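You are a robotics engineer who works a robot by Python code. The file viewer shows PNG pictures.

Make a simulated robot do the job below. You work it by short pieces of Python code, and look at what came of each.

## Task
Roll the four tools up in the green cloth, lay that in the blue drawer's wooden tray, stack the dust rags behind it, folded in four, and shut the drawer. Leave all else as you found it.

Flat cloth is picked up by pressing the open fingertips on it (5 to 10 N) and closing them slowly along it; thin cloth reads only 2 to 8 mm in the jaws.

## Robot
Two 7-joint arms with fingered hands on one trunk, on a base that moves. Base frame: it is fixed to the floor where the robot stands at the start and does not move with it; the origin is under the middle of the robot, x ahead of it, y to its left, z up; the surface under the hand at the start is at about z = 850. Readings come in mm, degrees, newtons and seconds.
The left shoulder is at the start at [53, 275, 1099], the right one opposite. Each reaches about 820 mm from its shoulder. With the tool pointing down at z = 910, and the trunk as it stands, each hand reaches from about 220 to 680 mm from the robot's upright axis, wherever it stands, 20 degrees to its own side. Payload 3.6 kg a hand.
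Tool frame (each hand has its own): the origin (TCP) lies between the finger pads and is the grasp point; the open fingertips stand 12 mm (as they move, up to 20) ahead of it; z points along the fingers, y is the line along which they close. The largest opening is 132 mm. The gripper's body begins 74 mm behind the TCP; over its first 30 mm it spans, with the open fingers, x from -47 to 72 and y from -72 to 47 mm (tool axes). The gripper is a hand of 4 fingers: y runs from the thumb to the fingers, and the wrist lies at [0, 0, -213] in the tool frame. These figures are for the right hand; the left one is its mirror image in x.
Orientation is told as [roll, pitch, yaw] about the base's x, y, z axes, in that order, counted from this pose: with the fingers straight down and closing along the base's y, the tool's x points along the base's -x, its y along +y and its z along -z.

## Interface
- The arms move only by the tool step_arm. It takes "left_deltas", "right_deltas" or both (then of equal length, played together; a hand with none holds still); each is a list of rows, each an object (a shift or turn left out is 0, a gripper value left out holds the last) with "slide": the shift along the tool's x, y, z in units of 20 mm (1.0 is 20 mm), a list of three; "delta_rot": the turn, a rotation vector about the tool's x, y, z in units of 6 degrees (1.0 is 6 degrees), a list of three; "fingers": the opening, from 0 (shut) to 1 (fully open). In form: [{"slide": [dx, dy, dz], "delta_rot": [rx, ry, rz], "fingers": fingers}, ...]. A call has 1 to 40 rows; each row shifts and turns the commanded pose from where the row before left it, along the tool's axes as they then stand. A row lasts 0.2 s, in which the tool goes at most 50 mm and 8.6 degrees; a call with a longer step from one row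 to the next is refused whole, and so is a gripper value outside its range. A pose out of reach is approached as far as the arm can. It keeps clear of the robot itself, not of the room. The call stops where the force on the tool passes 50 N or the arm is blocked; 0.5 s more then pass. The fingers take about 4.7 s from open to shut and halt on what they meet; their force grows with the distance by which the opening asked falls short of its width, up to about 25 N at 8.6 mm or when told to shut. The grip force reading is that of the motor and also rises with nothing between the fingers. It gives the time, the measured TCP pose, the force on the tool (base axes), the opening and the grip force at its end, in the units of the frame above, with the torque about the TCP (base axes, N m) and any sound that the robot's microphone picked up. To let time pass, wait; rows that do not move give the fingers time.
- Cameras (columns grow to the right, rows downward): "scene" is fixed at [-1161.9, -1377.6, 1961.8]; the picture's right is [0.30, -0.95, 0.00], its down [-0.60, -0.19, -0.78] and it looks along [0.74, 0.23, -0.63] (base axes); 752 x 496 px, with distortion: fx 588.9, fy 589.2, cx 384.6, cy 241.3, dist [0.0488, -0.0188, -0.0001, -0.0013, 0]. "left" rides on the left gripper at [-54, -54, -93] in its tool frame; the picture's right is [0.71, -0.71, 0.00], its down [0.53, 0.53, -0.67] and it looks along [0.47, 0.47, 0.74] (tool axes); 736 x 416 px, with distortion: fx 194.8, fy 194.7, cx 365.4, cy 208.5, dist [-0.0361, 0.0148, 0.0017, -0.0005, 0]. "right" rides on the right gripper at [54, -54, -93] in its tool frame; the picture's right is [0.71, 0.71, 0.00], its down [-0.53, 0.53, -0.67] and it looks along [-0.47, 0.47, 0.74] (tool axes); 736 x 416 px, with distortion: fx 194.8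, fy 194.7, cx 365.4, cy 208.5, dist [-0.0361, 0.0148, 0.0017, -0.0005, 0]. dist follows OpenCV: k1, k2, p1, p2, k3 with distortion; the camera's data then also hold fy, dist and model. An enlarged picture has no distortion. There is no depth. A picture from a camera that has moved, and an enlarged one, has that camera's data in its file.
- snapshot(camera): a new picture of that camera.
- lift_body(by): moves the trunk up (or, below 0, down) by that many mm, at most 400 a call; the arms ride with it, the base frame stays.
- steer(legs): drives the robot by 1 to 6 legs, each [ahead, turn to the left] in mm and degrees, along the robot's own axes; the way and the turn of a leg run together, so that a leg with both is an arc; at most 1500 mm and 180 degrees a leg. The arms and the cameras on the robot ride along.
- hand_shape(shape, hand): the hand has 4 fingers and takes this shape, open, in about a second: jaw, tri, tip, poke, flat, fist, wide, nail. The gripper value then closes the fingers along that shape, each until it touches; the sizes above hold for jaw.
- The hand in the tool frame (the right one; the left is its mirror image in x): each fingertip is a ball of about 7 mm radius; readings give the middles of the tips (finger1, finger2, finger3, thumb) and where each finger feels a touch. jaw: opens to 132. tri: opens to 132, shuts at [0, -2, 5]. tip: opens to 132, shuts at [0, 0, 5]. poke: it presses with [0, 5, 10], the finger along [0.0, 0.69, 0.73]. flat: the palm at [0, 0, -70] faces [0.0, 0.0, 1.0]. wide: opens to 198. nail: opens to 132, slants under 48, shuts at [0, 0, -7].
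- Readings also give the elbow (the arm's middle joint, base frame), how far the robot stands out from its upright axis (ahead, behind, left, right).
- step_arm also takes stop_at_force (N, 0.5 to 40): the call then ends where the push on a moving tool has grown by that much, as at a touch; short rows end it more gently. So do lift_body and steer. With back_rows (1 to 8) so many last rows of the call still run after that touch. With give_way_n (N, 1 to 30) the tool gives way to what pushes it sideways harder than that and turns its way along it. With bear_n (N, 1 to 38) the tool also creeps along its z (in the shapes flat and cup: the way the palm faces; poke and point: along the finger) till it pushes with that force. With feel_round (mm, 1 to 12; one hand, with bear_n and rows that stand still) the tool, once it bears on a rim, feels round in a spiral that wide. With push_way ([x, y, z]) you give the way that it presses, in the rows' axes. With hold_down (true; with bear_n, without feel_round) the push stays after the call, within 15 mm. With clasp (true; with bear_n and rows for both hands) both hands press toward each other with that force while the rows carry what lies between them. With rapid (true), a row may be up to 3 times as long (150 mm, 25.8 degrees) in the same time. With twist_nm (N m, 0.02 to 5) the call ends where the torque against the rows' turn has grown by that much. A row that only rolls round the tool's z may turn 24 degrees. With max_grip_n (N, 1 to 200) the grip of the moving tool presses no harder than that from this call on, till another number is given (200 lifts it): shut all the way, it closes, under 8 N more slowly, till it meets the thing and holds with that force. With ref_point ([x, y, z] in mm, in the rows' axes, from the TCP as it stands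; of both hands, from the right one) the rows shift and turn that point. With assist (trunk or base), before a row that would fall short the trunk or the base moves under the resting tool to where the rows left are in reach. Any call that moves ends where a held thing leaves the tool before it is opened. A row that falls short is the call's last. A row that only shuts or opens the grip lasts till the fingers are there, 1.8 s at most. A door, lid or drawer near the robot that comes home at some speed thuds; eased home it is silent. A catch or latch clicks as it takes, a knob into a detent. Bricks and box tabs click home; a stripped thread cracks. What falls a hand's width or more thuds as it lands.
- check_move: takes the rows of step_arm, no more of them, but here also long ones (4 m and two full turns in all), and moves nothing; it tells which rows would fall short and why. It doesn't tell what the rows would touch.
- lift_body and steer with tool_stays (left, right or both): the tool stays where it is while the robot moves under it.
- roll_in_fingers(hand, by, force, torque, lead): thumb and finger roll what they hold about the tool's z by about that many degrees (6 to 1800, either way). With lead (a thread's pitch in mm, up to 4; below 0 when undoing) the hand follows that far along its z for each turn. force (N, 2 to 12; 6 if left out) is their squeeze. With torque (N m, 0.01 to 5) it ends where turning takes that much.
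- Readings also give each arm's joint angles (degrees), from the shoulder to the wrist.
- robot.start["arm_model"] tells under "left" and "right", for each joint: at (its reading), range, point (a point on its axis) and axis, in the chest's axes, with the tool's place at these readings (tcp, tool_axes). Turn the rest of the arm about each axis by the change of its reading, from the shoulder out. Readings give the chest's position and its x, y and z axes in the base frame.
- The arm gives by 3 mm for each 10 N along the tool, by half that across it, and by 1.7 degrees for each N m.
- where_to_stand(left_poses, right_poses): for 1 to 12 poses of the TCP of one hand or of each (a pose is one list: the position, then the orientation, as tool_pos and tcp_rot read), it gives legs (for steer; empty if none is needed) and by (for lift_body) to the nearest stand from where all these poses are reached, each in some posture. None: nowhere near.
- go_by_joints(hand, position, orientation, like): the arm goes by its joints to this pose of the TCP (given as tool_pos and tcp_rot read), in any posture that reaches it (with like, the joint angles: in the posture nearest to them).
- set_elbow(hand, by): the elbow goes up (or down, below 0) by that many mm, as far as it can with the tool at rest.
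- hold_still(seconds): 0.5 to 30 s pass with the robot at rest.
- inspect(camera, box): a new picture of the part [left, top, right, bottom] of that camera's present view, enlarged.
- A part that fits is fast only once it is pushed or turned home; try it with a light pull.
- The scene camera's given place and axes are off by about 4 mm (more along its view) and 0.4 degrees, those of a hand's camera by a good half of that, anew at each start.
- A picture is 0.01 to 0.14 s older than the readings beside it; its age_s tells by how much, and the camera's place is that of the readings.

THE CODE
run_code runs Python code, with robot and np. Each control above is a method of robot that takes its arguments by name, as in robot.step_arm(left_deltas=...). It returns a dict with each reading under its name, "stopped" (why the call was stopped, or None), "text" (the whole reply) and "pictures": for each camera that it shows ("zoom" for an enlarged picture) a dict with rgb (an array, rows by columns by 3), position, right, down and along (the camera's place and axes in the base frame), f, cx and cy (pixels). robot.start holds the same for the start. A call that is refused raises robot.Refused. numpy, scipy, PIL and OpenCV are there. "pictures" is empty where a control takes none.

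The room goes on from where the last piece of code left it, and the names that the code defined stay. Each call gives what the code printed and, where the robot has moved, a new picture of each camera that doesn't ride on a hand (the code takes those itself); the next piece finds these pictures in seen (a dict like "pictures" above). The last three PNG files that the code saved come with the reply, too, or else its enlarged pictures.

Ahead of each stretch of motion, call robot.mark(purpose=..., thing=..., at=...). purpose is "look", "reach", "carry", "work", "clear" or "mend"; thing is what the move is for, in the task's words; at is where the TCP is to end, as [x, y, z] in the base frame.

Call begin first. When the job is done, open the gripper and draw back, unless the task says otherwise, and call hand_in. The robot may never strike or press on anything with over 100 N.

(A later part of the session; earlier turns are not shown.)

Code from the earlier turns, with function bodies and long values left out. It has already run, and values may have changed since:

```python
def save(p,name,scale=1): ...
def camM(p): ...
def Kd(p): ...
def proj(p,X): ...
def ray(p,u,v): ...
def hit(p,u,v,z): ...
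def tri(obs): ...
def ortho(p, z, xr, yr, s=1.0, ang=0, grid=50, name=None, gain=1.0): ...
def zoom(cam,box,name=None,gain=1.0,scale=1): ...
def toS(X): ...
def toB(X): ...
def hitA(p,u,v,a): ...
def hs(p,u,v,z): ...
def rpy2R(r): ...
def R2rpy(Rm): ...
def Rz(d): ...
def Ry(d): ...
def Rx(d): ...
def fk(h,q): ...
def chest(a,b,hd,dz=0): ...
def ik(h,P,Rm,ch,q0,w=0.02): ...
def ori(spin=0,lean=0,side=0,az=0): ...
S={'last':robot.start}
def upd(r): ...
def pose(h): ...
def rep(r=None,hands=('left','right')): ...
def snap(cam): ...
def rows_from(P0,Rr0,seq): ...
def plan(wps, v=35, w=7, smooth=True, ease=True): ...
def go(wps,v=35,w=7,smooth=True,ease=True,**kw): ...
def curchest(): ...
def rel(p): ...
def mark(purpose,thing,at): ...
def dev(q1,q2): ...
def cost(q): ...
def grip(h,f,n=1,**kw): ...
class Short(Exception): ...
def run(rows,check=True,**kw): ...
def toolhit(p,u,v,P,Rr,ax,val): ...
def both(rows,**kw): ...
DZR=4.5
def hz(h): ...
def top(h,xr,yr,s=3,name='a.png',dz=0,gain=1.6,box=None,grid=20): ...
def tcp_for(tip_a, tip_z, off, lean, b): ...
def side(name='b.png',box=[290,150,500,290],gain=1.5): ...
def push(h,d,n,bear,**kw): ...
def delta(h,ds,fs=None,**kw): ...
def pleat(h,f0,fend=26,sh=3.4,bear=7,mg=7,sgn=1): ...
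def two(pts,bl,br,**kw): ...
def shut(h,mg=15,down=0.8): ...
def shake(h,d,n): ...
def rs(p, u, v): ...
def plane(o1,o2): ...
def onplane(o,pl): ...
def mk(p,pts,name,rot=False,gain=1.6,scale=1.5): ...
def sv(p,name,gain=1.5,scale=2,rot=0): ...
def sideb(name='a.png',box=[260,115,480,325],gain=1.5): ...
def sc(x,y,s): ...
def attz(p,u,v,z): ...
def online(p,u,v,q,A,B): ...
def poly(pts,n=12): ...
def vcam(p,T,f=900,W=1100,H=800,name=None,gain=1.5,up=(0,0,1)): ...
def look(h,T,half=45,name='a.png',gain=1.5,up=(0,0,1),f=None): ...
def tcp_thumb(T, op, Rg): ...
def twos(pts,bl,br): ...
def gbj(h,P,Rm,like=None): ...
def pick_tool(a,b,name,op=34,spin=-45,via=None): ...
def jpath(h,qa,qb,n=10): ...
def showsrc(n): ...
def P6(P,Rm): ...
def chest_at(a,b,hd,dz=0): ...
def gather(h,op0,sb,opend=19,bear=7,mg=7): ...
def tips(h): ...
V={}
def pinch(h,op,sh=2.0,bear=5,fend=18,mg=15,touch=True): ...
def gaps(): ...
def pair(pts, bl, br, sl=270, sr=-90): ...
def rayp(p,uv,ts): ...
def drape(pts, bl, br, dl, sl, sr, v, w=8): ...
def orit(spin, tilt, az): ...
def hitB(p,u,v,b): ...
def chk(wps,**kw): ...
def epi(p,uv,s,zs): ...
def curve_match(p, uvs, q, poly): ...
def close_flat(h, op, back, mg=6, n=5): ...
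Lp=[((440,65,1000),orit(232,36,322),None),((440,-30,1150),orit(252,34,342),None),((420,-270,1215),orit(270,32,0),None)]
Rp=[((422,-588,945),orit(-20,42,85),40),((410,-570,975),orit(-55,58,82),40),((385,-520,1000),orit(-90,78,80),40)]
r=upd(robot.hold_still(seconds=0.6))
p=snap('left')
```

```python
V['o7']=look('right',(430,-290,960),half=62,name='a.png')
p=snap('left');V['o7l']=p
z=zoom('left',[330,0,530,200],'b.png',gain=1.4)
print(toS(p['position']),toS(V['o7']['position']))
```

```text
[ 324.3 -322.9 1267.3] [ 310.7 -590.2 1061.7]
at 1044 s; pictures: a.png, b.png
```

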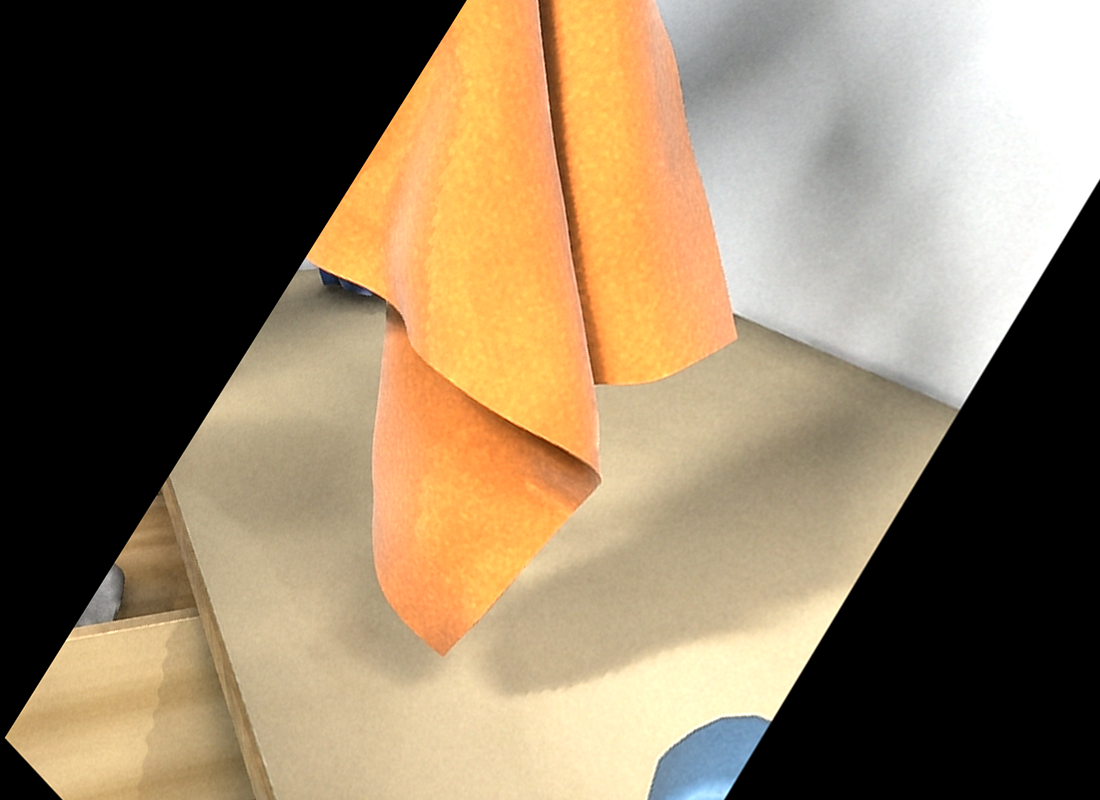

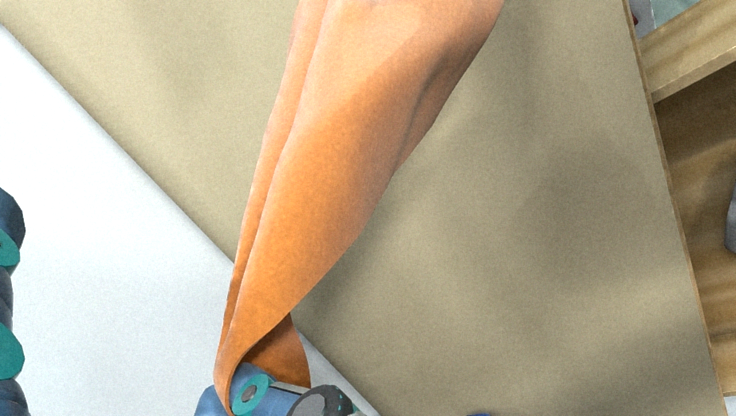

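```python
P,Rr=pose('left');pin=toS(P+Rr[:,2]*8)+np.array([0,0,DZR]);print(pin)
def sph(p,uv,C,R):
    c,r=ray(p,*uv);c=toS(c);r=toS(r);o=c-C;bq=o@r;D=bq*bq-(o@o-R*R)
    if D<0: return ('miss',(c-bq*r).round(),np.linalg.norm(c-bq*r-C).round())
    return [(c+(-bq+s*np.sqrt(D))*r).round() for s in (-1,1)]
p=V['o6']
for nm,uv,Rs in [('B',(480,448),(220,229)),('D',(643,497),(245,255)),('C',(523,622),(325,338)),('ridge',(568,560),(270,290))]:
    for R_ in Rs: print(nm,R_,sph(p,uv,pin,R_))
s=V['s35']
print('left edge');curve_match(s,[(292,200),(297,290),(302,378)],p,[(530,255),(495,310),(488,370),(480,448)])
print('far ridge');curve_match(s,[(350,235),(385,310),(412,378)],p,[(580,190),(598,290),(620,380),(643,497)])
print('near ridge');curve_match(s,[(345,255),(375,330),(394,378)],p,[(553,235),(558,330),(562,430),(568,560)])
pr=snap('right');sv(pr,'a.png')
```

```text
[ 423.7 -268.8 1214.3]
B 220 [array([ 362., -330., 1012.]), array([ 374., -264., 1000.])]
B 229 [array([ 354., -367., 1019.]), array([ 382., -228.,  993.])]
D 245 [array([ 438., -363.,  989.]), array([ 449., -344.,  982.])]
D 255 [array([ 409., -413., 1005.]), array([ 477., -293.,  966.])]
C 325 [array([ 333., -510., 1017.]), array([ 396., -287.,  891.])]
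C 338 [array([ 326., -535., 1031.]), array([ 403., -262.,  877.])]
ridge 270 ('miss', array([ 395., -369.,  964.]), np.float64(271.0))
ridge 290 [array([ 361., -457., 1003.]), array([ 429., -280.,  925.])]
left edge
(292, 200) [-1535.2  -872.3  1947.4] err px 14698.5
(297, 290) [-1535.6  -872.3  1946.3] err px 14698.5
(302, 378) [-1536.1  -872.2  1945.3] err px 14698.5
far ridge
(350, 235) [-1535.2  -873.   1946.9] err px 14689.2
(385, 310) [-1535.5  -873.3  1946. ] err px 14689.2
(412, 378) [-1535.8  -873.6  1945.1] err px 14689.2
near ridge
(345, 255) [-1535.3  -872.9  1946.7] err px 14701.1
(375, 330) [-1535.6  -873.2  1945.8] err px 14701.1
(394, 378) [-1535.8  -873.3  1945.2] err px 14701.1
at 1044 s; pictures: a.png
```

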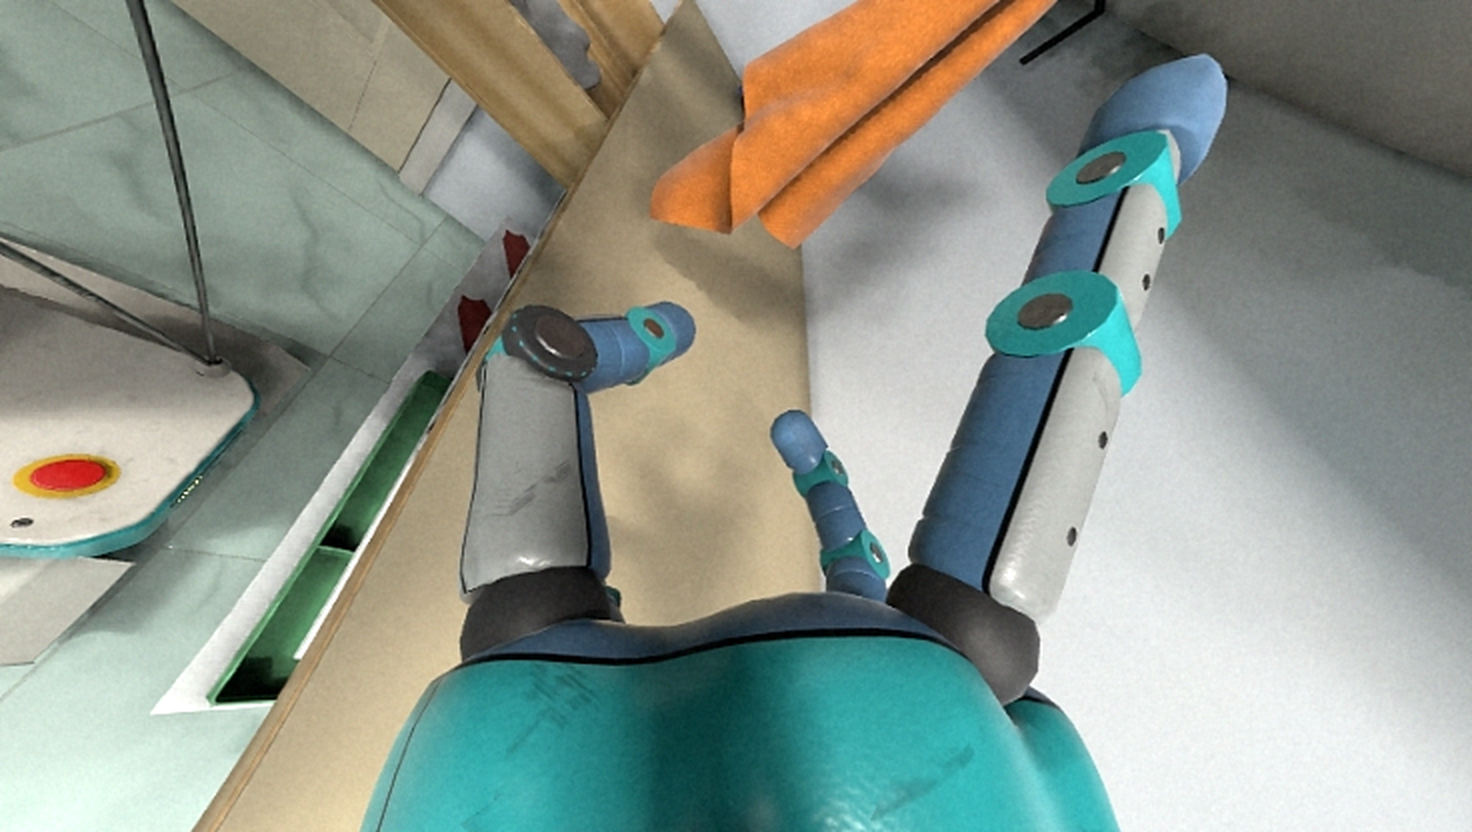

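```python
print([j['range'] for j in robot.start['arm_model']['left']['joints']] if 'joints' in robot.start['arm_model']['left'] else robot.start['arm_model']['left'])
def dirv(az,el): return np.array([np.cos(np.radians(az))*np.cos(np.radians(el)),np.sin(np.radians(az))*np.cos(np.radians(el)),np.sin(np.radians(el))])
def Rzy(f,y):
    z=toB(np.array(f,float));z/=np.linalg.norm(z);y=toB(np.array(y,float));y=y-z*(y@z);y/=np.linalg.norm(y)
    return np.stack([np.cross(y,z),y,z],1)
print(np.round(Rzy(dirv(0,-58),dirv(0,32))-orit(270,32,0),3))
RL=Rzy(dirv(18,-8),dirv(-72,0));RR=Rzy(dirv(55,-5),dirv(-35,0))
chk({'left':[((550,-310,1225),RL,None)],'right':[((410,-480,995),RR,40)]},v=25)
chk({'left':[((550,-310,1225),RL,None)],'right':[((520,-320,1005),Rzy(dirv(40,0),dirv(-50,0)),40)]},v=25)
```

```text
{'at': [107.15, 3.53, 96.7, 120.91, -104.32, -96.45, -14.25], 'range': [[-66.0, 170.0], [-23.0, 147.0], [-147.0, 147.0], [2.0, 144.0], [-164.0, 164.0], [-115.0, 115.0], [-172.0, 172.0]], 'point': [[18.9, 214.5, 1.5], [38.1, 274.9, 26.3], [124.9, 245.8, 45.5], [335.2, 205.3, 97.4], [338.8, 300.2, 115.9], [288.8, 488.4, 136.4], [292.0, 488.8, 81.5]], 'axis': [[0.0003, -0.9553, -0.2955], [-0.2957, -0.2824, 0.9126], [-0.9283, 0.3102, -0.2048], [-0.2674, -0.1745, 0.9477], [0.2553, -0.9611, -0.105], [0.9664, 0.2504, 0.0578], [-0.0578, -0.0074, 0.9983]], 'slides': [False, False, False, False, False, False, False], 'tcp': [301.1, 490.0, -76.1], 'tool_axes': [[-0.9983, -0.0043, -0.0578], [-0.0047, 1.0, 0.0072], [0.0578, 0.0074, -0.9983]]}
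[[-0.  0.  0.]
 [-0.  0.  0.]
 [-0. -0.  0.]]
15 every row is in reach
left fingertips at the last pose, as now bent (base frame): [[619.0, -101.0, 1149.0], [633.0, -94.0, 1223.0], [633.0, -91.0, 1308.0], [626.0, -89.0, 1223.0]]
right fingertips at the last pose, as now bent (base frame): [[552.0, -307.0, 1092.0], [579.0, -308.0, 995.0], [548.0, -323.0, 900.0], [527.0, -294.0, 995.0]]
15 every row is in reach
left fingertips at the last pose, as now bent (base frame): [[619.0, -101.0, 1149.0], [633.0, -94.0, 1223.0], [633.0, -91.0, 1308.0], [626.0, -89.0, 1223.0]]
right fingertips at the last pose, as now bent (base frame): [[595.0, -125.0, 1101.0], [625.0, -126.0, 1005.0], [595.0, -126.0, 909.0], [579.0, -100.0, 1005.0]]
at 1044 s; pictures: scene
```

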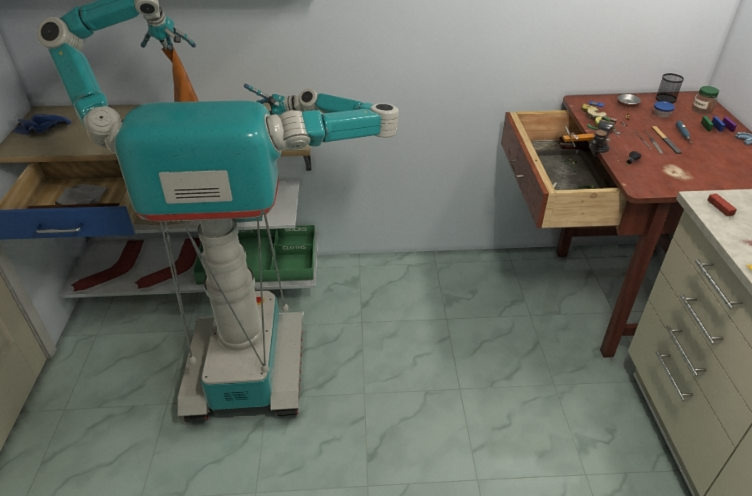

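```python
RL=Rzy(dirv(18,-8),dirv(-70,16))
mark('reach','orange dust rag',(500,-340,1005))
r=go({'left':[((550,-310,1228),RL,None)],'right':[((410,-480,995),RR,40)]},v=25,w=6.5)
r=upd(robot.hold_still(seconds=0.6))
rep(r);tips('left')
V['o8']=look('right',(540,-310,1020),half=150,name='a.png')
V['o8l']=look('left',(560,-310,1080),half=170,name='b.png')
V['s36']=zoom('scene',[110,20,270,126],'c.png',gain=1.5)
```

```text
t 1049.6 stopped None
left [ 551.  -310.4 1227.1] rpyS [ 62.1  72.5 -98.5] F [ 2.1 -0.1  0.3] w 0.0 g 5.9 q [136  40 -97 107  53 -96  35] elb [ 281. -104. 1330.]
right [ 410.1 -480.4  994.7] rpyS [   0.8   84.7 -123.9] F [-1.7  1.5  3.1] w 41.0 g 0.0 q [ 12  -1  -4 144  48 -76  69] elb [ 127. -678.  776.]
base [  14.4 -408.3] 1.2 chest z 1080.8
left tips [[-75.7, 0.3, 4.0], [-0.2, 1.8, 8.3], [84.9, 0.2, -0.6], [-0.6, -7.2, 6.4]] w 0.0 g 5.9 None
Traceback (most recent call last):
  File "code309", line 7, in <module>
    V['o8l']=look('left',(560,-310,1080),half=170,name='b.png')
             ~~~~^^^^^^^^^^^^^^^^^^^^^^^^^^^^^^^^^^^^^^^^^^^^^^
  File "code144", line 14, in look
    z=zoom(h,[int(x) for x in box]);return vcam(z,T,f=f or 400*p['f']/half,name=name,gain=gain,up=up)
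  File "code3", line 3, in zoom
    r=robot.inspect(camera=cam,box=box);p=r['pictures']['zoom']
Refused: -119 is not a number from 0 to 416
at 1052 s; pictures: scene, a.png
```

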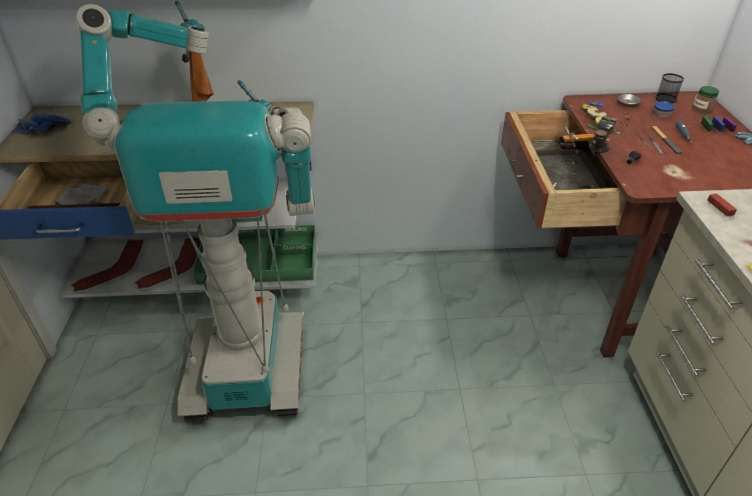

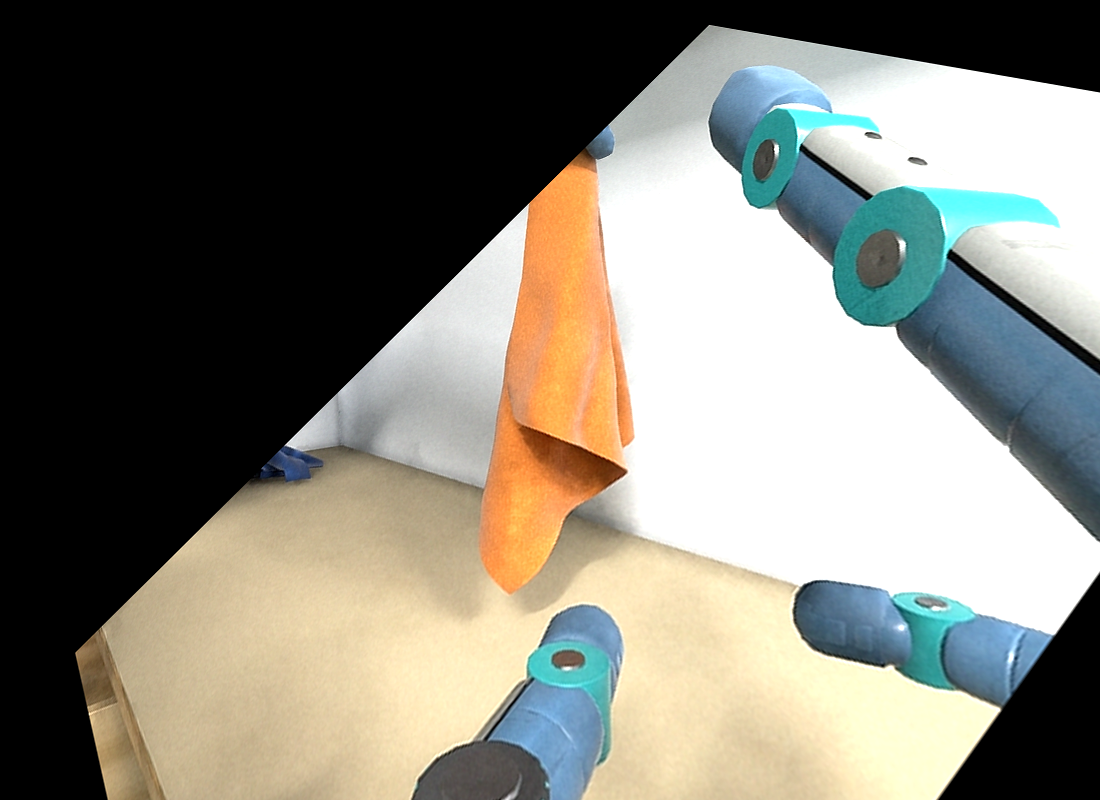

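```python
V['o9']=look('right',(545,-300,990),half=60,name='a.png')
p=snap('left');sv(p,'b.png');V['o9l']=p
V['s36']=zoom('scene',[130,10,270,110],'c.png',gain=1.5)
P,Rr=pose('left');pin=toS(P+Rr[:,2]*8)+np.array([0,0,DZR]);print(pin,toS(V['o9']['position']))
p=V['o8']
for nm,uv,Rs in [('B',(505,375),(215,222,229)),('B2',(520,422),(229,240)),('D',(633,440),(245,255)),('C',(510,593),(330,338)),('ridge',(627,470),(270,280))]:
    for R_ in Rs: print(nm,R_,sph(p,uv,pin,R_))
```

```text
[ 558.5 -307.9 1230.5] [ 316.6 -521.8 1056.7]
B 215 [array([ 467., -352., 1041.]), array([ 573., -233., 1030.])]
B 222 [array([ 456., -365., 1042.]), array([ 584., -220., 1028.])]
B 229 [array([ 446., -376., 1043.]), array([ 594., -209., 1027.])]
B2 229 [array([ 483., -344., 1017.]), array([ 541., -283., 1004.])]
B2 240 [array([ 456., -374., 1024.]), array([ 569., -253.,  997.])]
D 245 [array([ 490., -404., 1016.]), array([ 599., -329.,  990.])]
D 255 [array([ 465., -421., 1022.]), array([ 624., -313.,  984.])]
C 330 [array([ 362., -472., 1022.]), array([ 517., -299.,  903.])]
C 338 [array([ 350., -484., 1031.]), array([ 528., -286.,  895.])]
ridge 270 [array([ 449., -429., 1015.]), array([ 610., -318.,  966.])]
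ridge 280 [array([ 430., -443., 1021.]), array([ 629., -304.,  960.])]
at 1054 s; pictures: a.png, b.png, c.png
```

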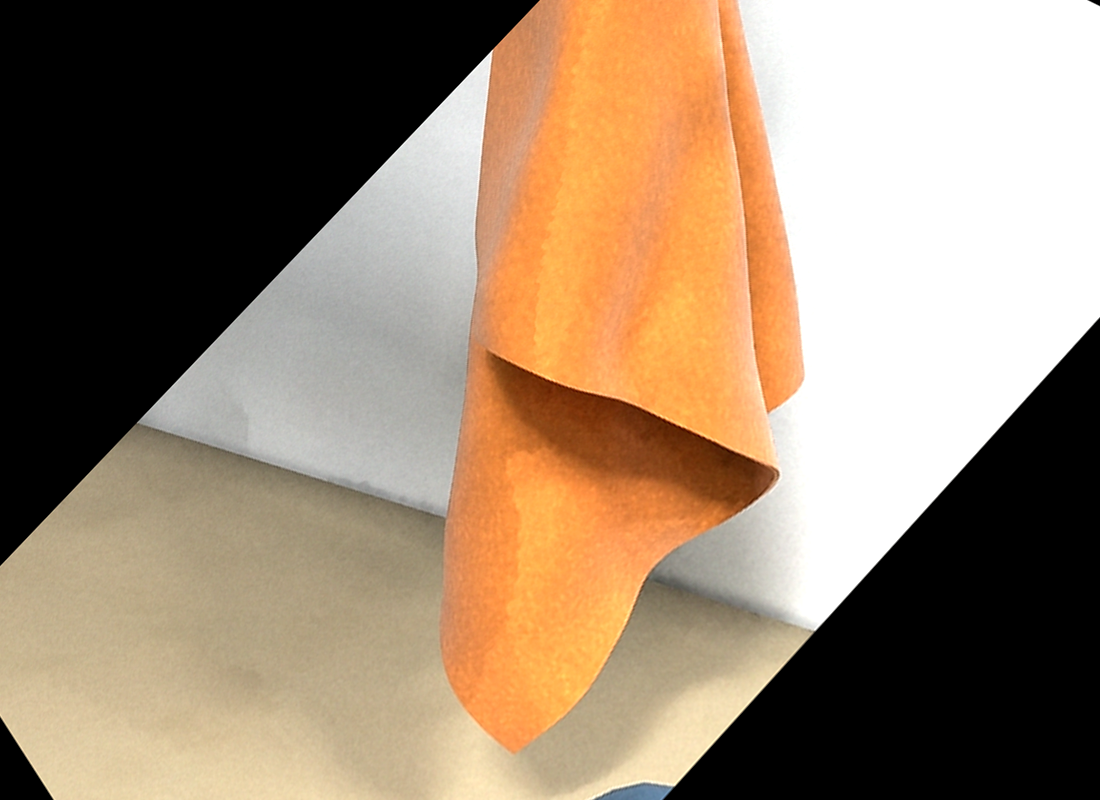

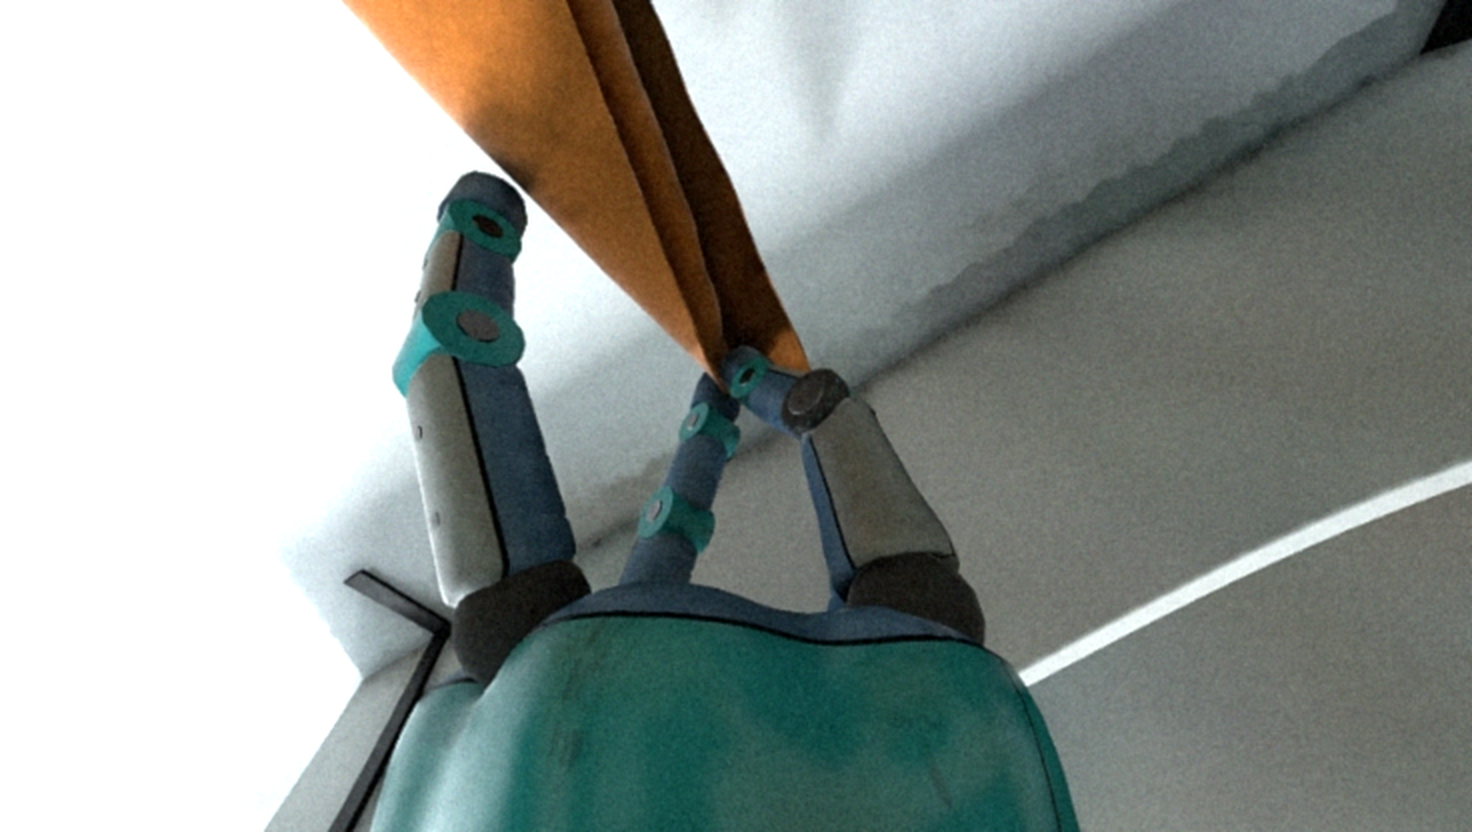

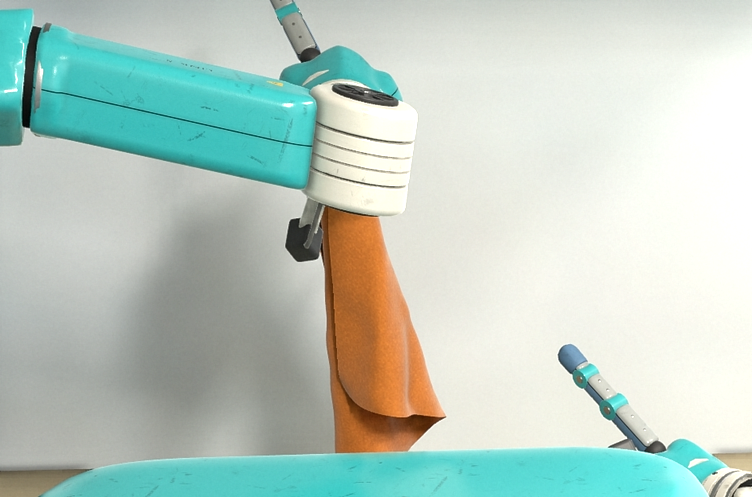

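```python
def chk2(wps,**kw):
    rows=plan(wps,**kw);n=len(next(iter(rows.values())))
    t=robot.check_move(**{k:v[:40] for k,v in rows.items()})['text'];return n,t.split('\n')[0][:330]
mid=((500,-280,1215),orit(270,50,0),None)
for T in [(480,-270,1205),(540,-250,1215),(430,-260,1190)]:
  for tilt,az,sp in [(35,0,360),(55,0,360),(55,-25,360),(55,0,380),(80,0,360),(80,-15,345),(25,0,380)]:
    print(T,tilt,az,sp,chk2({'left':[mid,(T,orit(sp,tilt,az),None)]},v=30,w=8))
```

```text
(480, -270, 1205) 35 0 360 (22, 'every row is in reach')
(480, -270, 1205) 55 0 360 (22, 'every row is in reach')
(480, -270, 1205) 55 -25 360 (23, 'every row is in reach')
(480, -270, 1205) 55 0 380 (25, 'left hand would fall short: row 24, 25 (row 24: joint 6, 7 at its end (1 is at the shoulder); short by 3.0 mm and 7.0 degrees; another posture of the arm reaches the last pose; with assist the robot looks for a place from which the rows are in reach)')
(480, -270, 1205) 80 0 360 (23, 'every row is in reach')
(480, -270, 1205) 80 -15 345 (22, 'every row is in reach')
(480, -270, 1205) 25 0 380 (25, 'every row is in reach')
(540, -250, 1215) 35 0 360 (22, 'every row is in reach')
(540, -250, 1215) 55 0 360 (22, 'every row is in reach')
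(540, -250, 1215) 55 -25 360 (23, 'every row is in reach')
(540, -250, 1215) 55 0 380 (25, 'every row is in reach')
(540, -250, 1215) 80 0 360 (23, 'every row is in reach')
(540, -250, 1215) 80 -15 345 (22, 'every row is in reach')
(540, -250, 1215) 25 0 380 (25, 'every row is in reach')
(430, -260, 1190) 35 0 360 (22, 'every row is in reach')
(430, -260, 1190) 55 0 360 (22, 'left hand would fall short: row 22 (row 22: joint 6, 7 at its end (1 is at the shoulder); short by 3.0 mm and 3.0 degrees; another posture of the arm reaches the last pose; with assist the robot looks for a place from which the rows are in reach)')
(430, -260, 1190) 55 -25 360 (23, 'every row is in reach')
(430, -260, 1190) 55 0 380 (25, 'left hand would fall short: row 23, 24, 25 (row 23: joint 6, 7 at its end (1 is at the shoulder); short by 6.0 mm and 7.0 degrees; another posture of the arm reaches the last pose; with assist the robot looks for a place from which the rows are in reach)')
(430, -260, 1190) 80 0 360 (23, 'left hand would fall short: row 23 (row 23: joint 4, 6, 7 at its end (1 is at the shoulder); short by 4.0 mm and 3.0 degrees; the last pose is in reach with the trunk moved by -50.0 mm; with assist the robot looks for a place from which the rows are in reach)')
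(430, -260, 1190) 80 -15 345 (22, 'left hand would fall short: row 21, 22 (row 21: joint 4 at its end (1 is at the shoulder); short by 5.0 mm and 6.0 degrees; another posture of the arm reaches the last pose; with assist the robot looks for a place from which the rows are in reach)')
(430, -260, 1190) 25 0 380 (25, 'every row is in reach')
at 1054 s; pictures: scene
```

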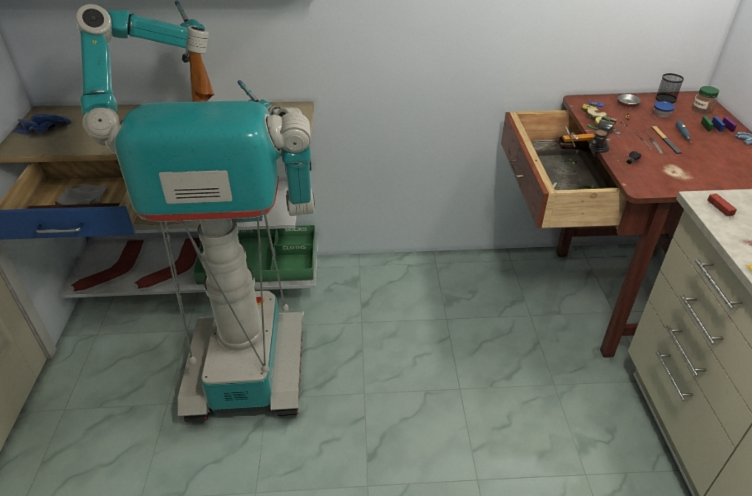

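```python
Lp=[((495,-285,1215),orit(270,50,0),None),((465,-275,1205),orit(372,28,0),None)]
print(chk2({'left':Lp},v=30,w=7))
r=go({'left':Lp},v=30,w=7)
r=upd(robot.hold_still(seconds=0.6))
rep(r);tips('left')
V['o10']=look('right',(455,-280,1010),half=130,name='a.png')
V['s37']=zoom('scene',[120,20,260,120],'c.png',gain=1.5)
p=snap('left');sv(p,'b.png');V['o10l']=p
```

```text
(27, 'every row is in reach')
t 1060.6 stopped None
left [ 465.4 -273.8 1205. ] rpyS [ -6.7 -27.3  13.4] F [2.  0.1 0.5] w 0.0 g 6.0 q [126  56 -72  98 103 -96 172] elb [ 273.  -12. 1305.]
right [ 410.2 -480.4  994.6] rpyS [   0.8   84.7 -123.9] F [-1.6  1.4  3.2] w 41.0 g 0.1 q [ 12  -1  -4 144  48 -76  69] elb [ 127. -679.  777.]
base [  14.4 -408.3] 1.2 chest z 1081.2
left tips [[-75.7, 0.3, 4.0], [-0.1, 3.2, 8.7], [84.9, 0.2, -0.6], [-0.5, -6.0, 6.6]] w 0.0 g 6.0 None
at 1062 s; pictures: scene, a.png, c.png, b.png
```

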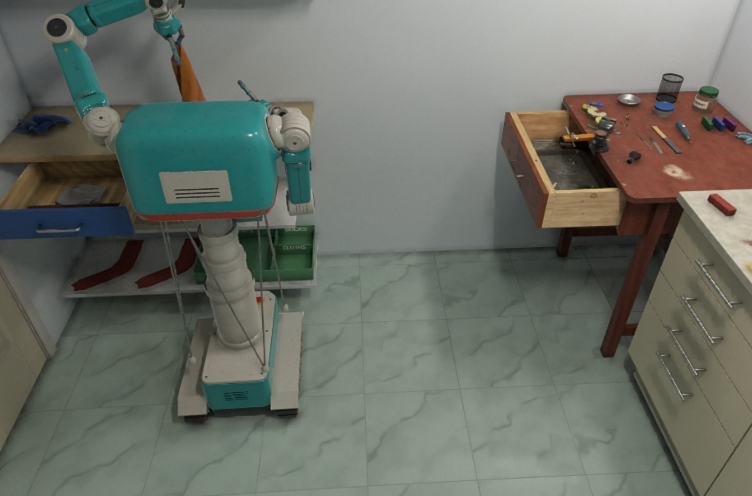

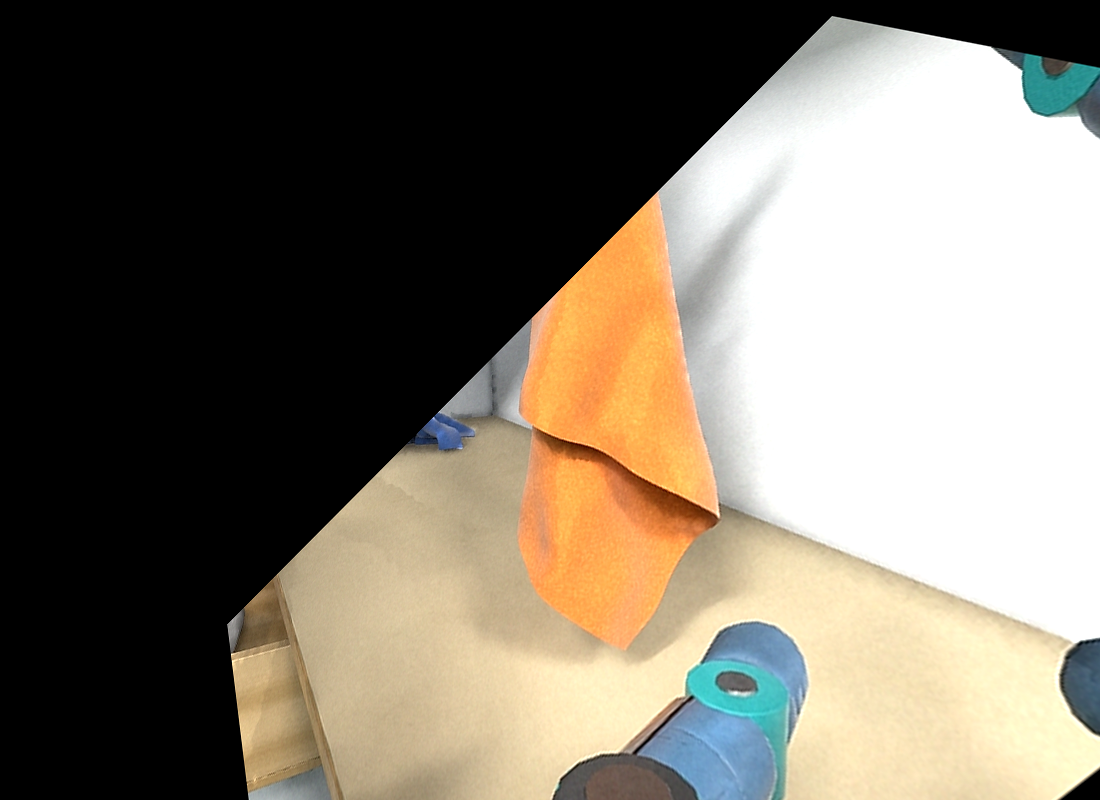

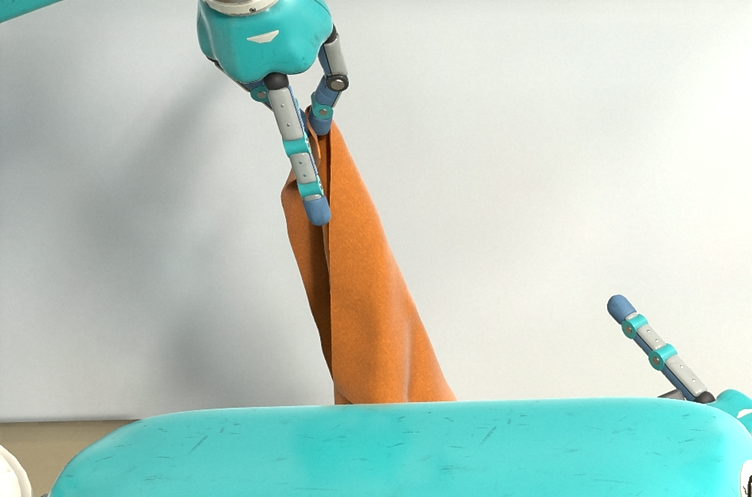

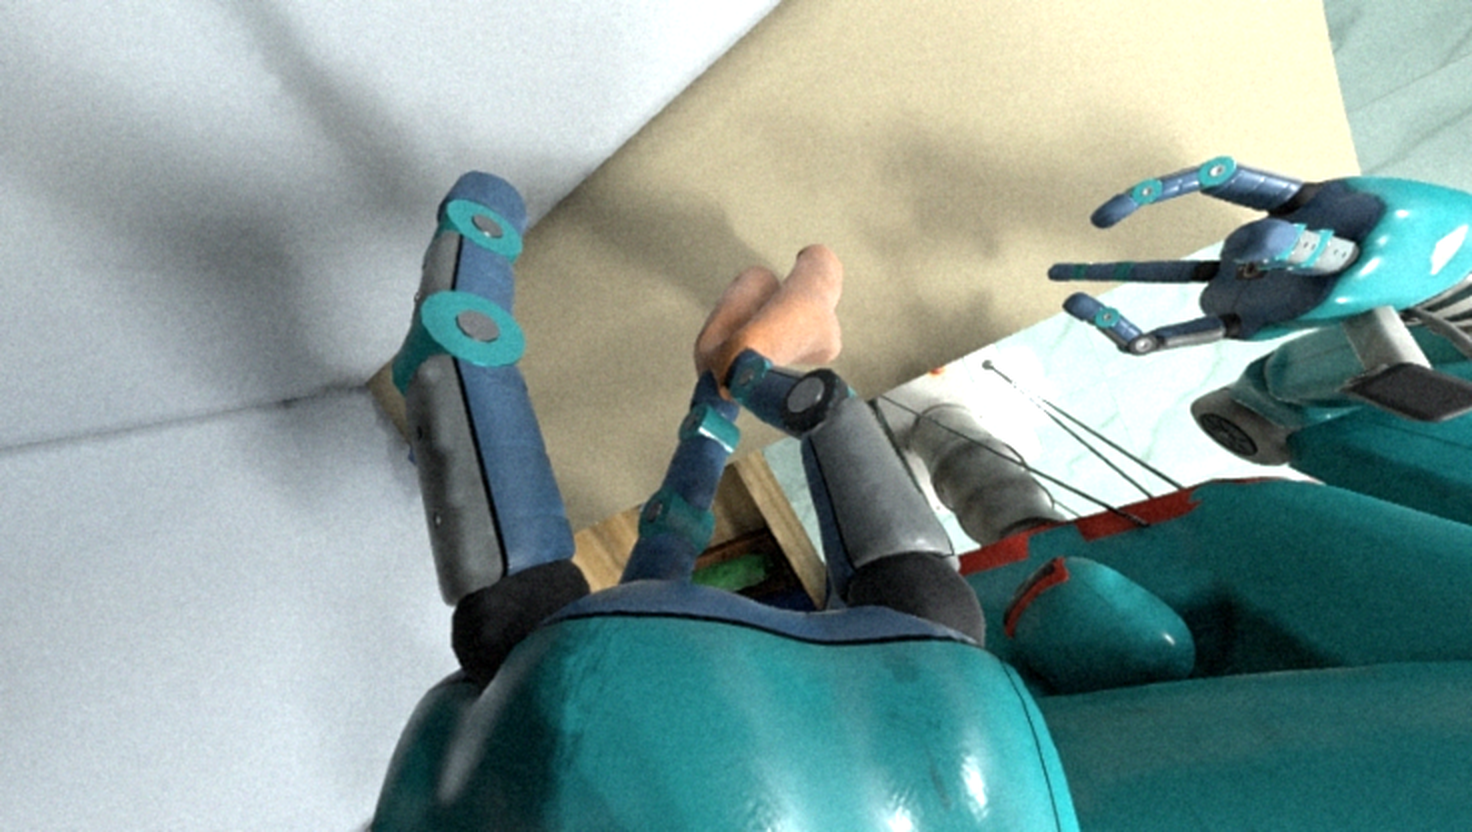

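```python
P,Rr=pose('left');pin=toS(P+Rr[:,2]*8)+np.array([0,0,DZR]);print(pin)
V['o11']=look('right',(440,-280,985),half=55,name='a.png')
V['o11l']=look('left',(440,-300,980),half=42,name='b.png',up=(1,0,0))
p=V['o10']
for nm,uv,Rs in [('B',(520,412),(215,222,229)),('mid',(600,450),(235,245)),('C',(625,650),(330,338)),('ridge',(718,518),(270,280))]:
    for R_ in Rs: print(nm,R_,sph(p,uv,pin,R_))
print(toS(V['o11l']['position']))
```

```text
[ 469.1 -273.9 1202.4]
B 215 [array([ 394., -368., 1024.]), array([ 468., -223.,  994.])]
B 222 [array([ 387., -383., 1027.]), array([ 476., -208.,  991.])]
B 229 [array([ 380., -396., 1030.]), array([ 482., -195.,  988.])]
mid 235 [array([ 398., -404., 1020.]), array([ 507., -247.,  972.])]
mid 245 [array([ 386., -422., 1026.]), array([ 519., -230.,  967.])]
C 330 [array([ 312., -528., 1061.]), array([ 496., -289.,  874.])]
C 338 [array([ 305., -537., 1069.]), array([ 503., -279.,  866.])]
ridge 270 [array([ 384., -457., 1023.]), array([ 541., -306.,  944.])]
ridge 280 [array([ 370., -471., 1030.]), array([ 556., -292.,  937.])]
[ 477.2 -315.7 1317.6]
at 1062 s; pictures: a.png, b.png
```

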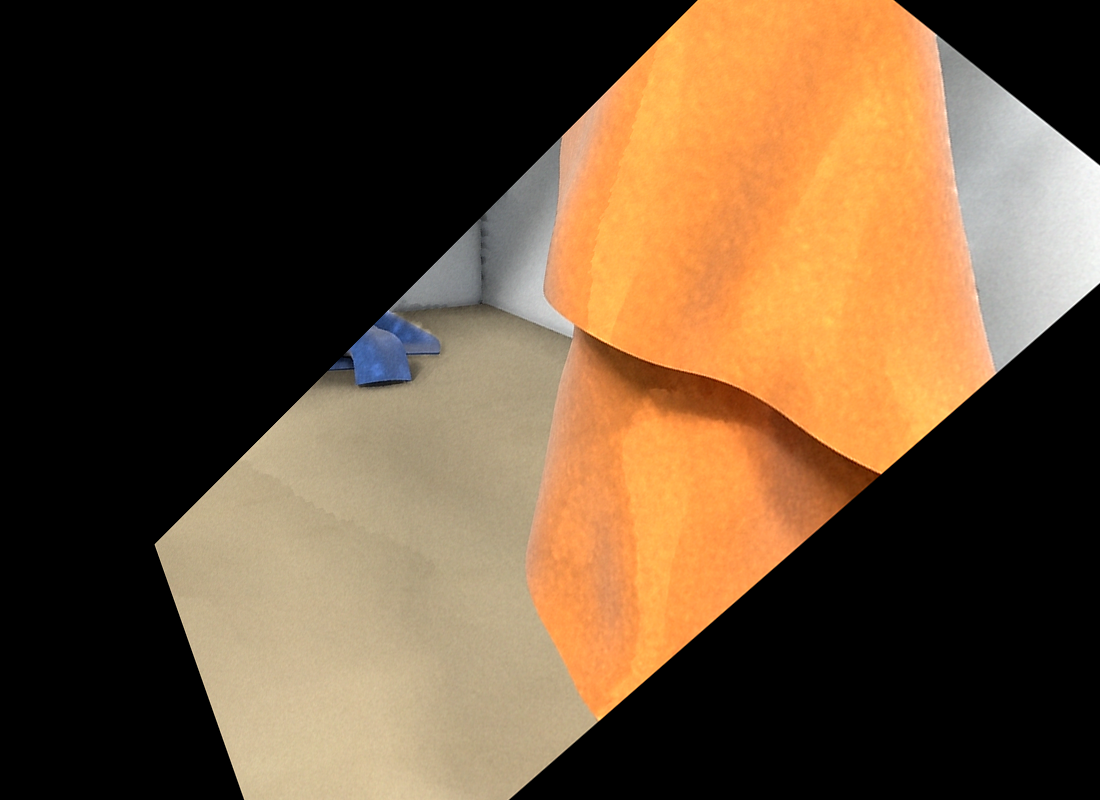

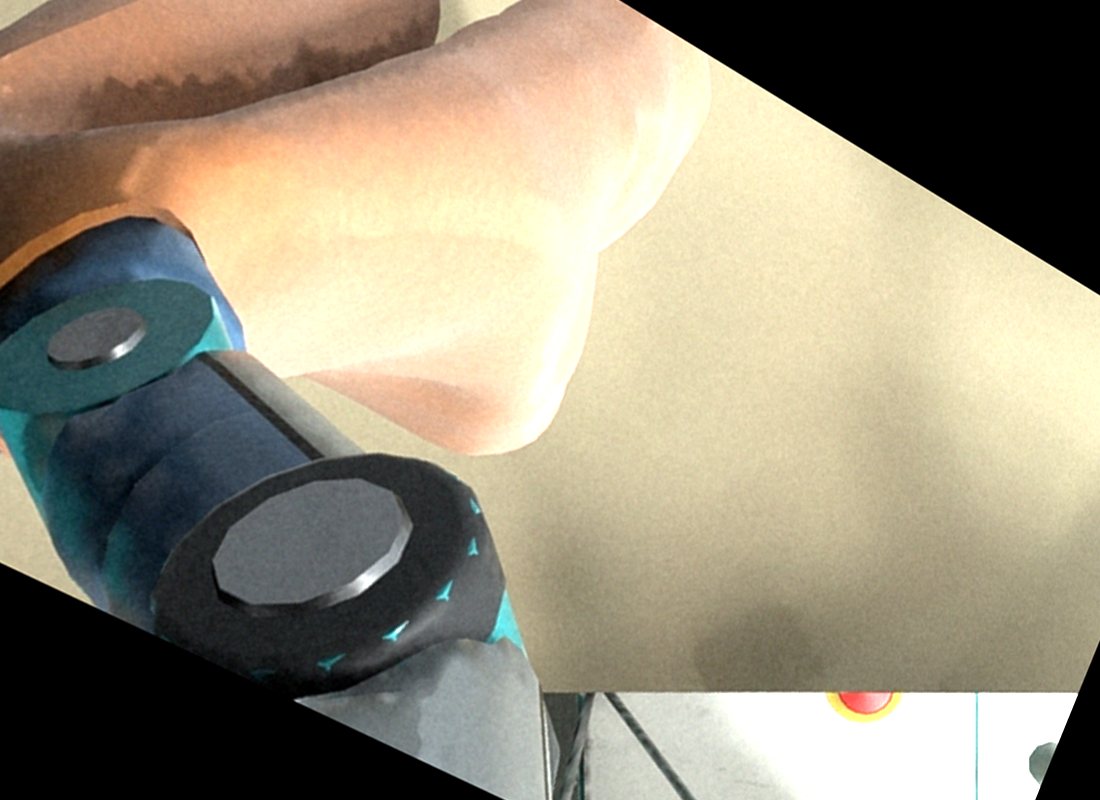

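```python
p=V['o11'];q=V['o11l']
E=curve_match(p,[(546,290),(560,312),(600,337),(660,362),(730,382),(800,428),(880,473)],q,[(310,375),(400,420),(470,450),(510,452),(548,425),(580,350),(600,250),(660,180),(708,100),(705,40)])
for z in (985,995,1005): print(z,hs(q,310,375,z).round(),np.linalg.norm(hs(q,310,375,z)-pin).round())
RLh=pose('left')[1]
for az in (15,30,45):
  for el in (15,28):
    RR=Rzy(dirv(az,el),(0,0.25,1))
    print(az,el,chk2({'left':[((465,-350,1225),RLh,None)],'right':[((431,-357,1015),RR,36)]},v=25,w=8))
```

```text
(546, 290) [ 434.6 -288.8 1009. ] err px 0.4
(560, 312) [ 434.4 -295.1 1005.9] err px 0.2
(600, 337) [ 439.5 -301.1 1001.9] err px 0.9
(660, 362) [ 449.7 -305.4  997. ] err px 1.3
(730, 382) [ 463.4 -308.3  992.3] err px 1.1
(800, 428) [ 474.6 -315.4  983.7] err px 0.9
(880, 473) [ 487.1 -324.   975.5] err px 1.0
985 [ 445. -257.  985.] 219.0
995 [ 446. -258.  995.] 209.0
1005 [ 447. -260. 1005.] 199.0
15 15 (16, "right hand would fall short: row 1, 2, 3, 4, 5, 6, 7, 8, 9, 10, 11, 12, 13, 14, 15, 16 (row 1: the arm would meet the robot's body; short by 4.0 mm and 3.0 degrees; another posture of the arm reaches the last pose; with assist the robot looks for a place from which the rows are in reach)")
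15 28 (17, 'right hand would fall short: row 1, 2, 3, 4, 5, 6, 7, 8, 9, 10, 11, 12, 13, 14, 15, 16, 17 (row 1: joint 4 at its end (1 is at the shoulder); short by 4.0 mm and 3.0 degrees; another posture of the arm reaches the last pose; with assist the robot looks for a place from which the rows are in reach)')
30 15 (15, "right hand would fall short: row 1, 2, 3, 4, 5, 6, 7, 8, 9, 10, 11, 12, 13, 14, 15 (row 1: the arm would meet the robot's body; short by 4.0 mm and 3.0 degrees; another posture of the arm reaches the last pose; with assist the robot looks for a place from which the rows are in reach)")
30 28 (16, "right hand would fall short: row 1, 2, 3, 4, 5, 6, 7, 8, 9, 10, 11, 12, 13, 14, 15, 16 (row 1: the arm would meet the robot's body; short by 4.0 mm and 3.0 degrees; another posture of the arm reaches the last pose; with assist the robot looks for a place from which the rows are in reach)")
45 15 (14, "right hand would fall short: row 2 (row 2: the arm would meet the robot's body; short by 8.0 mm and 7.0 degrees; another posture of the arm reaches the last pose; with assist the robot looks for a place from which the rows are in reach)")
45 28 (15, "right hand would fall short: row 2, 3, 4, 5, 6, 7, 8, 9, 10, 11, 12, 13, 14 (row 2: the arm would meet the robot's body; short by 7.0 mm and 6.0 degrees; another posture of the arm reaches the last pose; with assist the robot looks for a place from which the rows are in reach)")
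at 1062 s; pictures: scene
```

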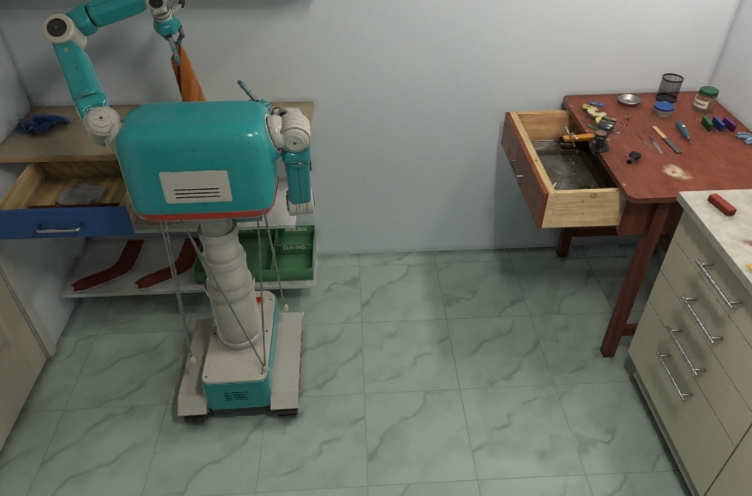

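```python
qL=np.array(S['last']['left_joint angles']);qR=np.array(S['last']['right_joint angles'])
for ab in (14,-60,-110):
    ch=chest_at(ab,-408,1.2)
    for bl in (-310,-360):
        q,e,el=ik('left',toB(np.array([465,bl,1220.])),RLh,ch,qL);print(ab,bl,'L',q.round(),round(e,1),el.round())
        for az in (0,20):
            RR=Rzy(dirv(az,25),(0,0,1))
            for q0 in (qR,np.array([50,30,-50,110,100,-70,-60.])):
                q,e,el=ik('right',toB(np.array([440,bl+3,1028.])),RR,ch,q0);print('    R az',az,q.round(),round(e,1),el.round())
```

```text
14 -310 L [142.  51. -92.  92. 114. -84. 169.] 0.0 [ 238.  -53. 1356.]
    R az 0 [ 55.  -6. -73.  95. -69. -95.  72.] 0.0 [ 288. -589.  888.]
    R az 0 [  24.  -20.  -56.   94.   83.   61. -112.] 0.0 [ 151. -552.  817.]
    R az 20 [ 42.   2. -66. 108. -69. -66.  73.] 0.0 [ 258. -646.  841.]
    R az 20 [   8.  -20.  -48.  107.   93.   25. -119.] 0.0 [  90. -562.  798.]
14 -360 L [147.  42. -99.  86. 120. -80. 169.] 0.0 [ 231. -104. 1373.]
    R az 0 [ 46.   1. -69. 107. -74. -88.  67.] 0.0 [ 269. -633.  853.]
    R az 0 [  10.  -20.  -51.  105.   78.   46. -114.] 0.0 [  95. -560.  799.]
    R az 20 [ 32.   7. -60. 118. -69. -57.  69.] 0.0 [ 222. -682.  814.]
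    R az 20 [   9.  -11.  -47.  117.  106.   28. -125.] 0.0 [ 100. -608.  783.]
-60 -310 L [126.  43. -76.  75.  99. -94. 161.] 0.0 [ 227.  -77. 1302.]
    R az 0 [ 60.  -3. -68.  85. -63. -88.  81.] 0.0 [ 235. -595.  910.]
    R az 0 [  33.  -20.  -45.   84.   86.   56. -106.] 0.0 [ 120. -547.  838.]
    R az 20 [ 48.   4. -59.  98. -66. -59.  82.] 0.0 [ 211. -649.  864.]
    R az 20 [  21.  -20.  -36.   97.   95.   23. -112.] 0.0 [  76. -559.  813.]
-60 -360 L [128.  35. -76.  68.  99. -94. 162.] 0.0 [ 231. -123. 1305.]
    R az 0 [ 52.   3. -64.  97. -68. -83.  76.] 0.0 [ 222. -639.  878.]
    R az 0 [  22.  -20.  -40.   95.   82.   44. -110.] 0.0 [  78. -557.  814.]
    R az 20 [ 38.   8. -53. 107. -66. -51.  76.] 0.0 [ 180. -682.  835.]
    R az 20 [  22.   -9.  -38.  106.  108.   27. -118.] 0.0 [  91. -613.  798.]
-110 -310 L [125.  37. -77.  59.  97. -93. 151.] 0.0 [ 189. -109. 1292.]
    R az 0 [ 64.  -2. -66.  76. -60. -83.  88.] 0.0 [ 198. -592.  930.]
    R az 0 [  41.  -20.  -38.   75.   85.   54. -100.] 0.0 [  98. -542.  858.]
    R az 20 [ 53.   5. -57.  89. -65. -56.  89.] 0.0 [ 182. -647.  887.]
    R az 20 [  30.  -20.  -29.   88.   90.   20. -103.] 0.0 [  62. -555.  829.]
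-110 -360 L [128.  28. -78.  50.  97. -93. 151.] 0.0 [ 190. -159. 1292.]
    R az 0 [ 56.   4. -62.  88. -64. -79.  82.] 0.0 [ 190. -638.  899.]
    R az 0 [  30.  -20.  -32.   87.   82.   42. -104.] 0.0 [  63. -553.  831.]
    R az 20 [ 44.   9. -50.  98. -66. -48.  84.] 0.0 [ 156. -681.  857.]
    R az 20 [  29.  -10.  -31.   97.  106.   23. -111.] 0.0 [  73. -607.  813.]
at 1062 s; pictures: none, as the robot has not moved
```

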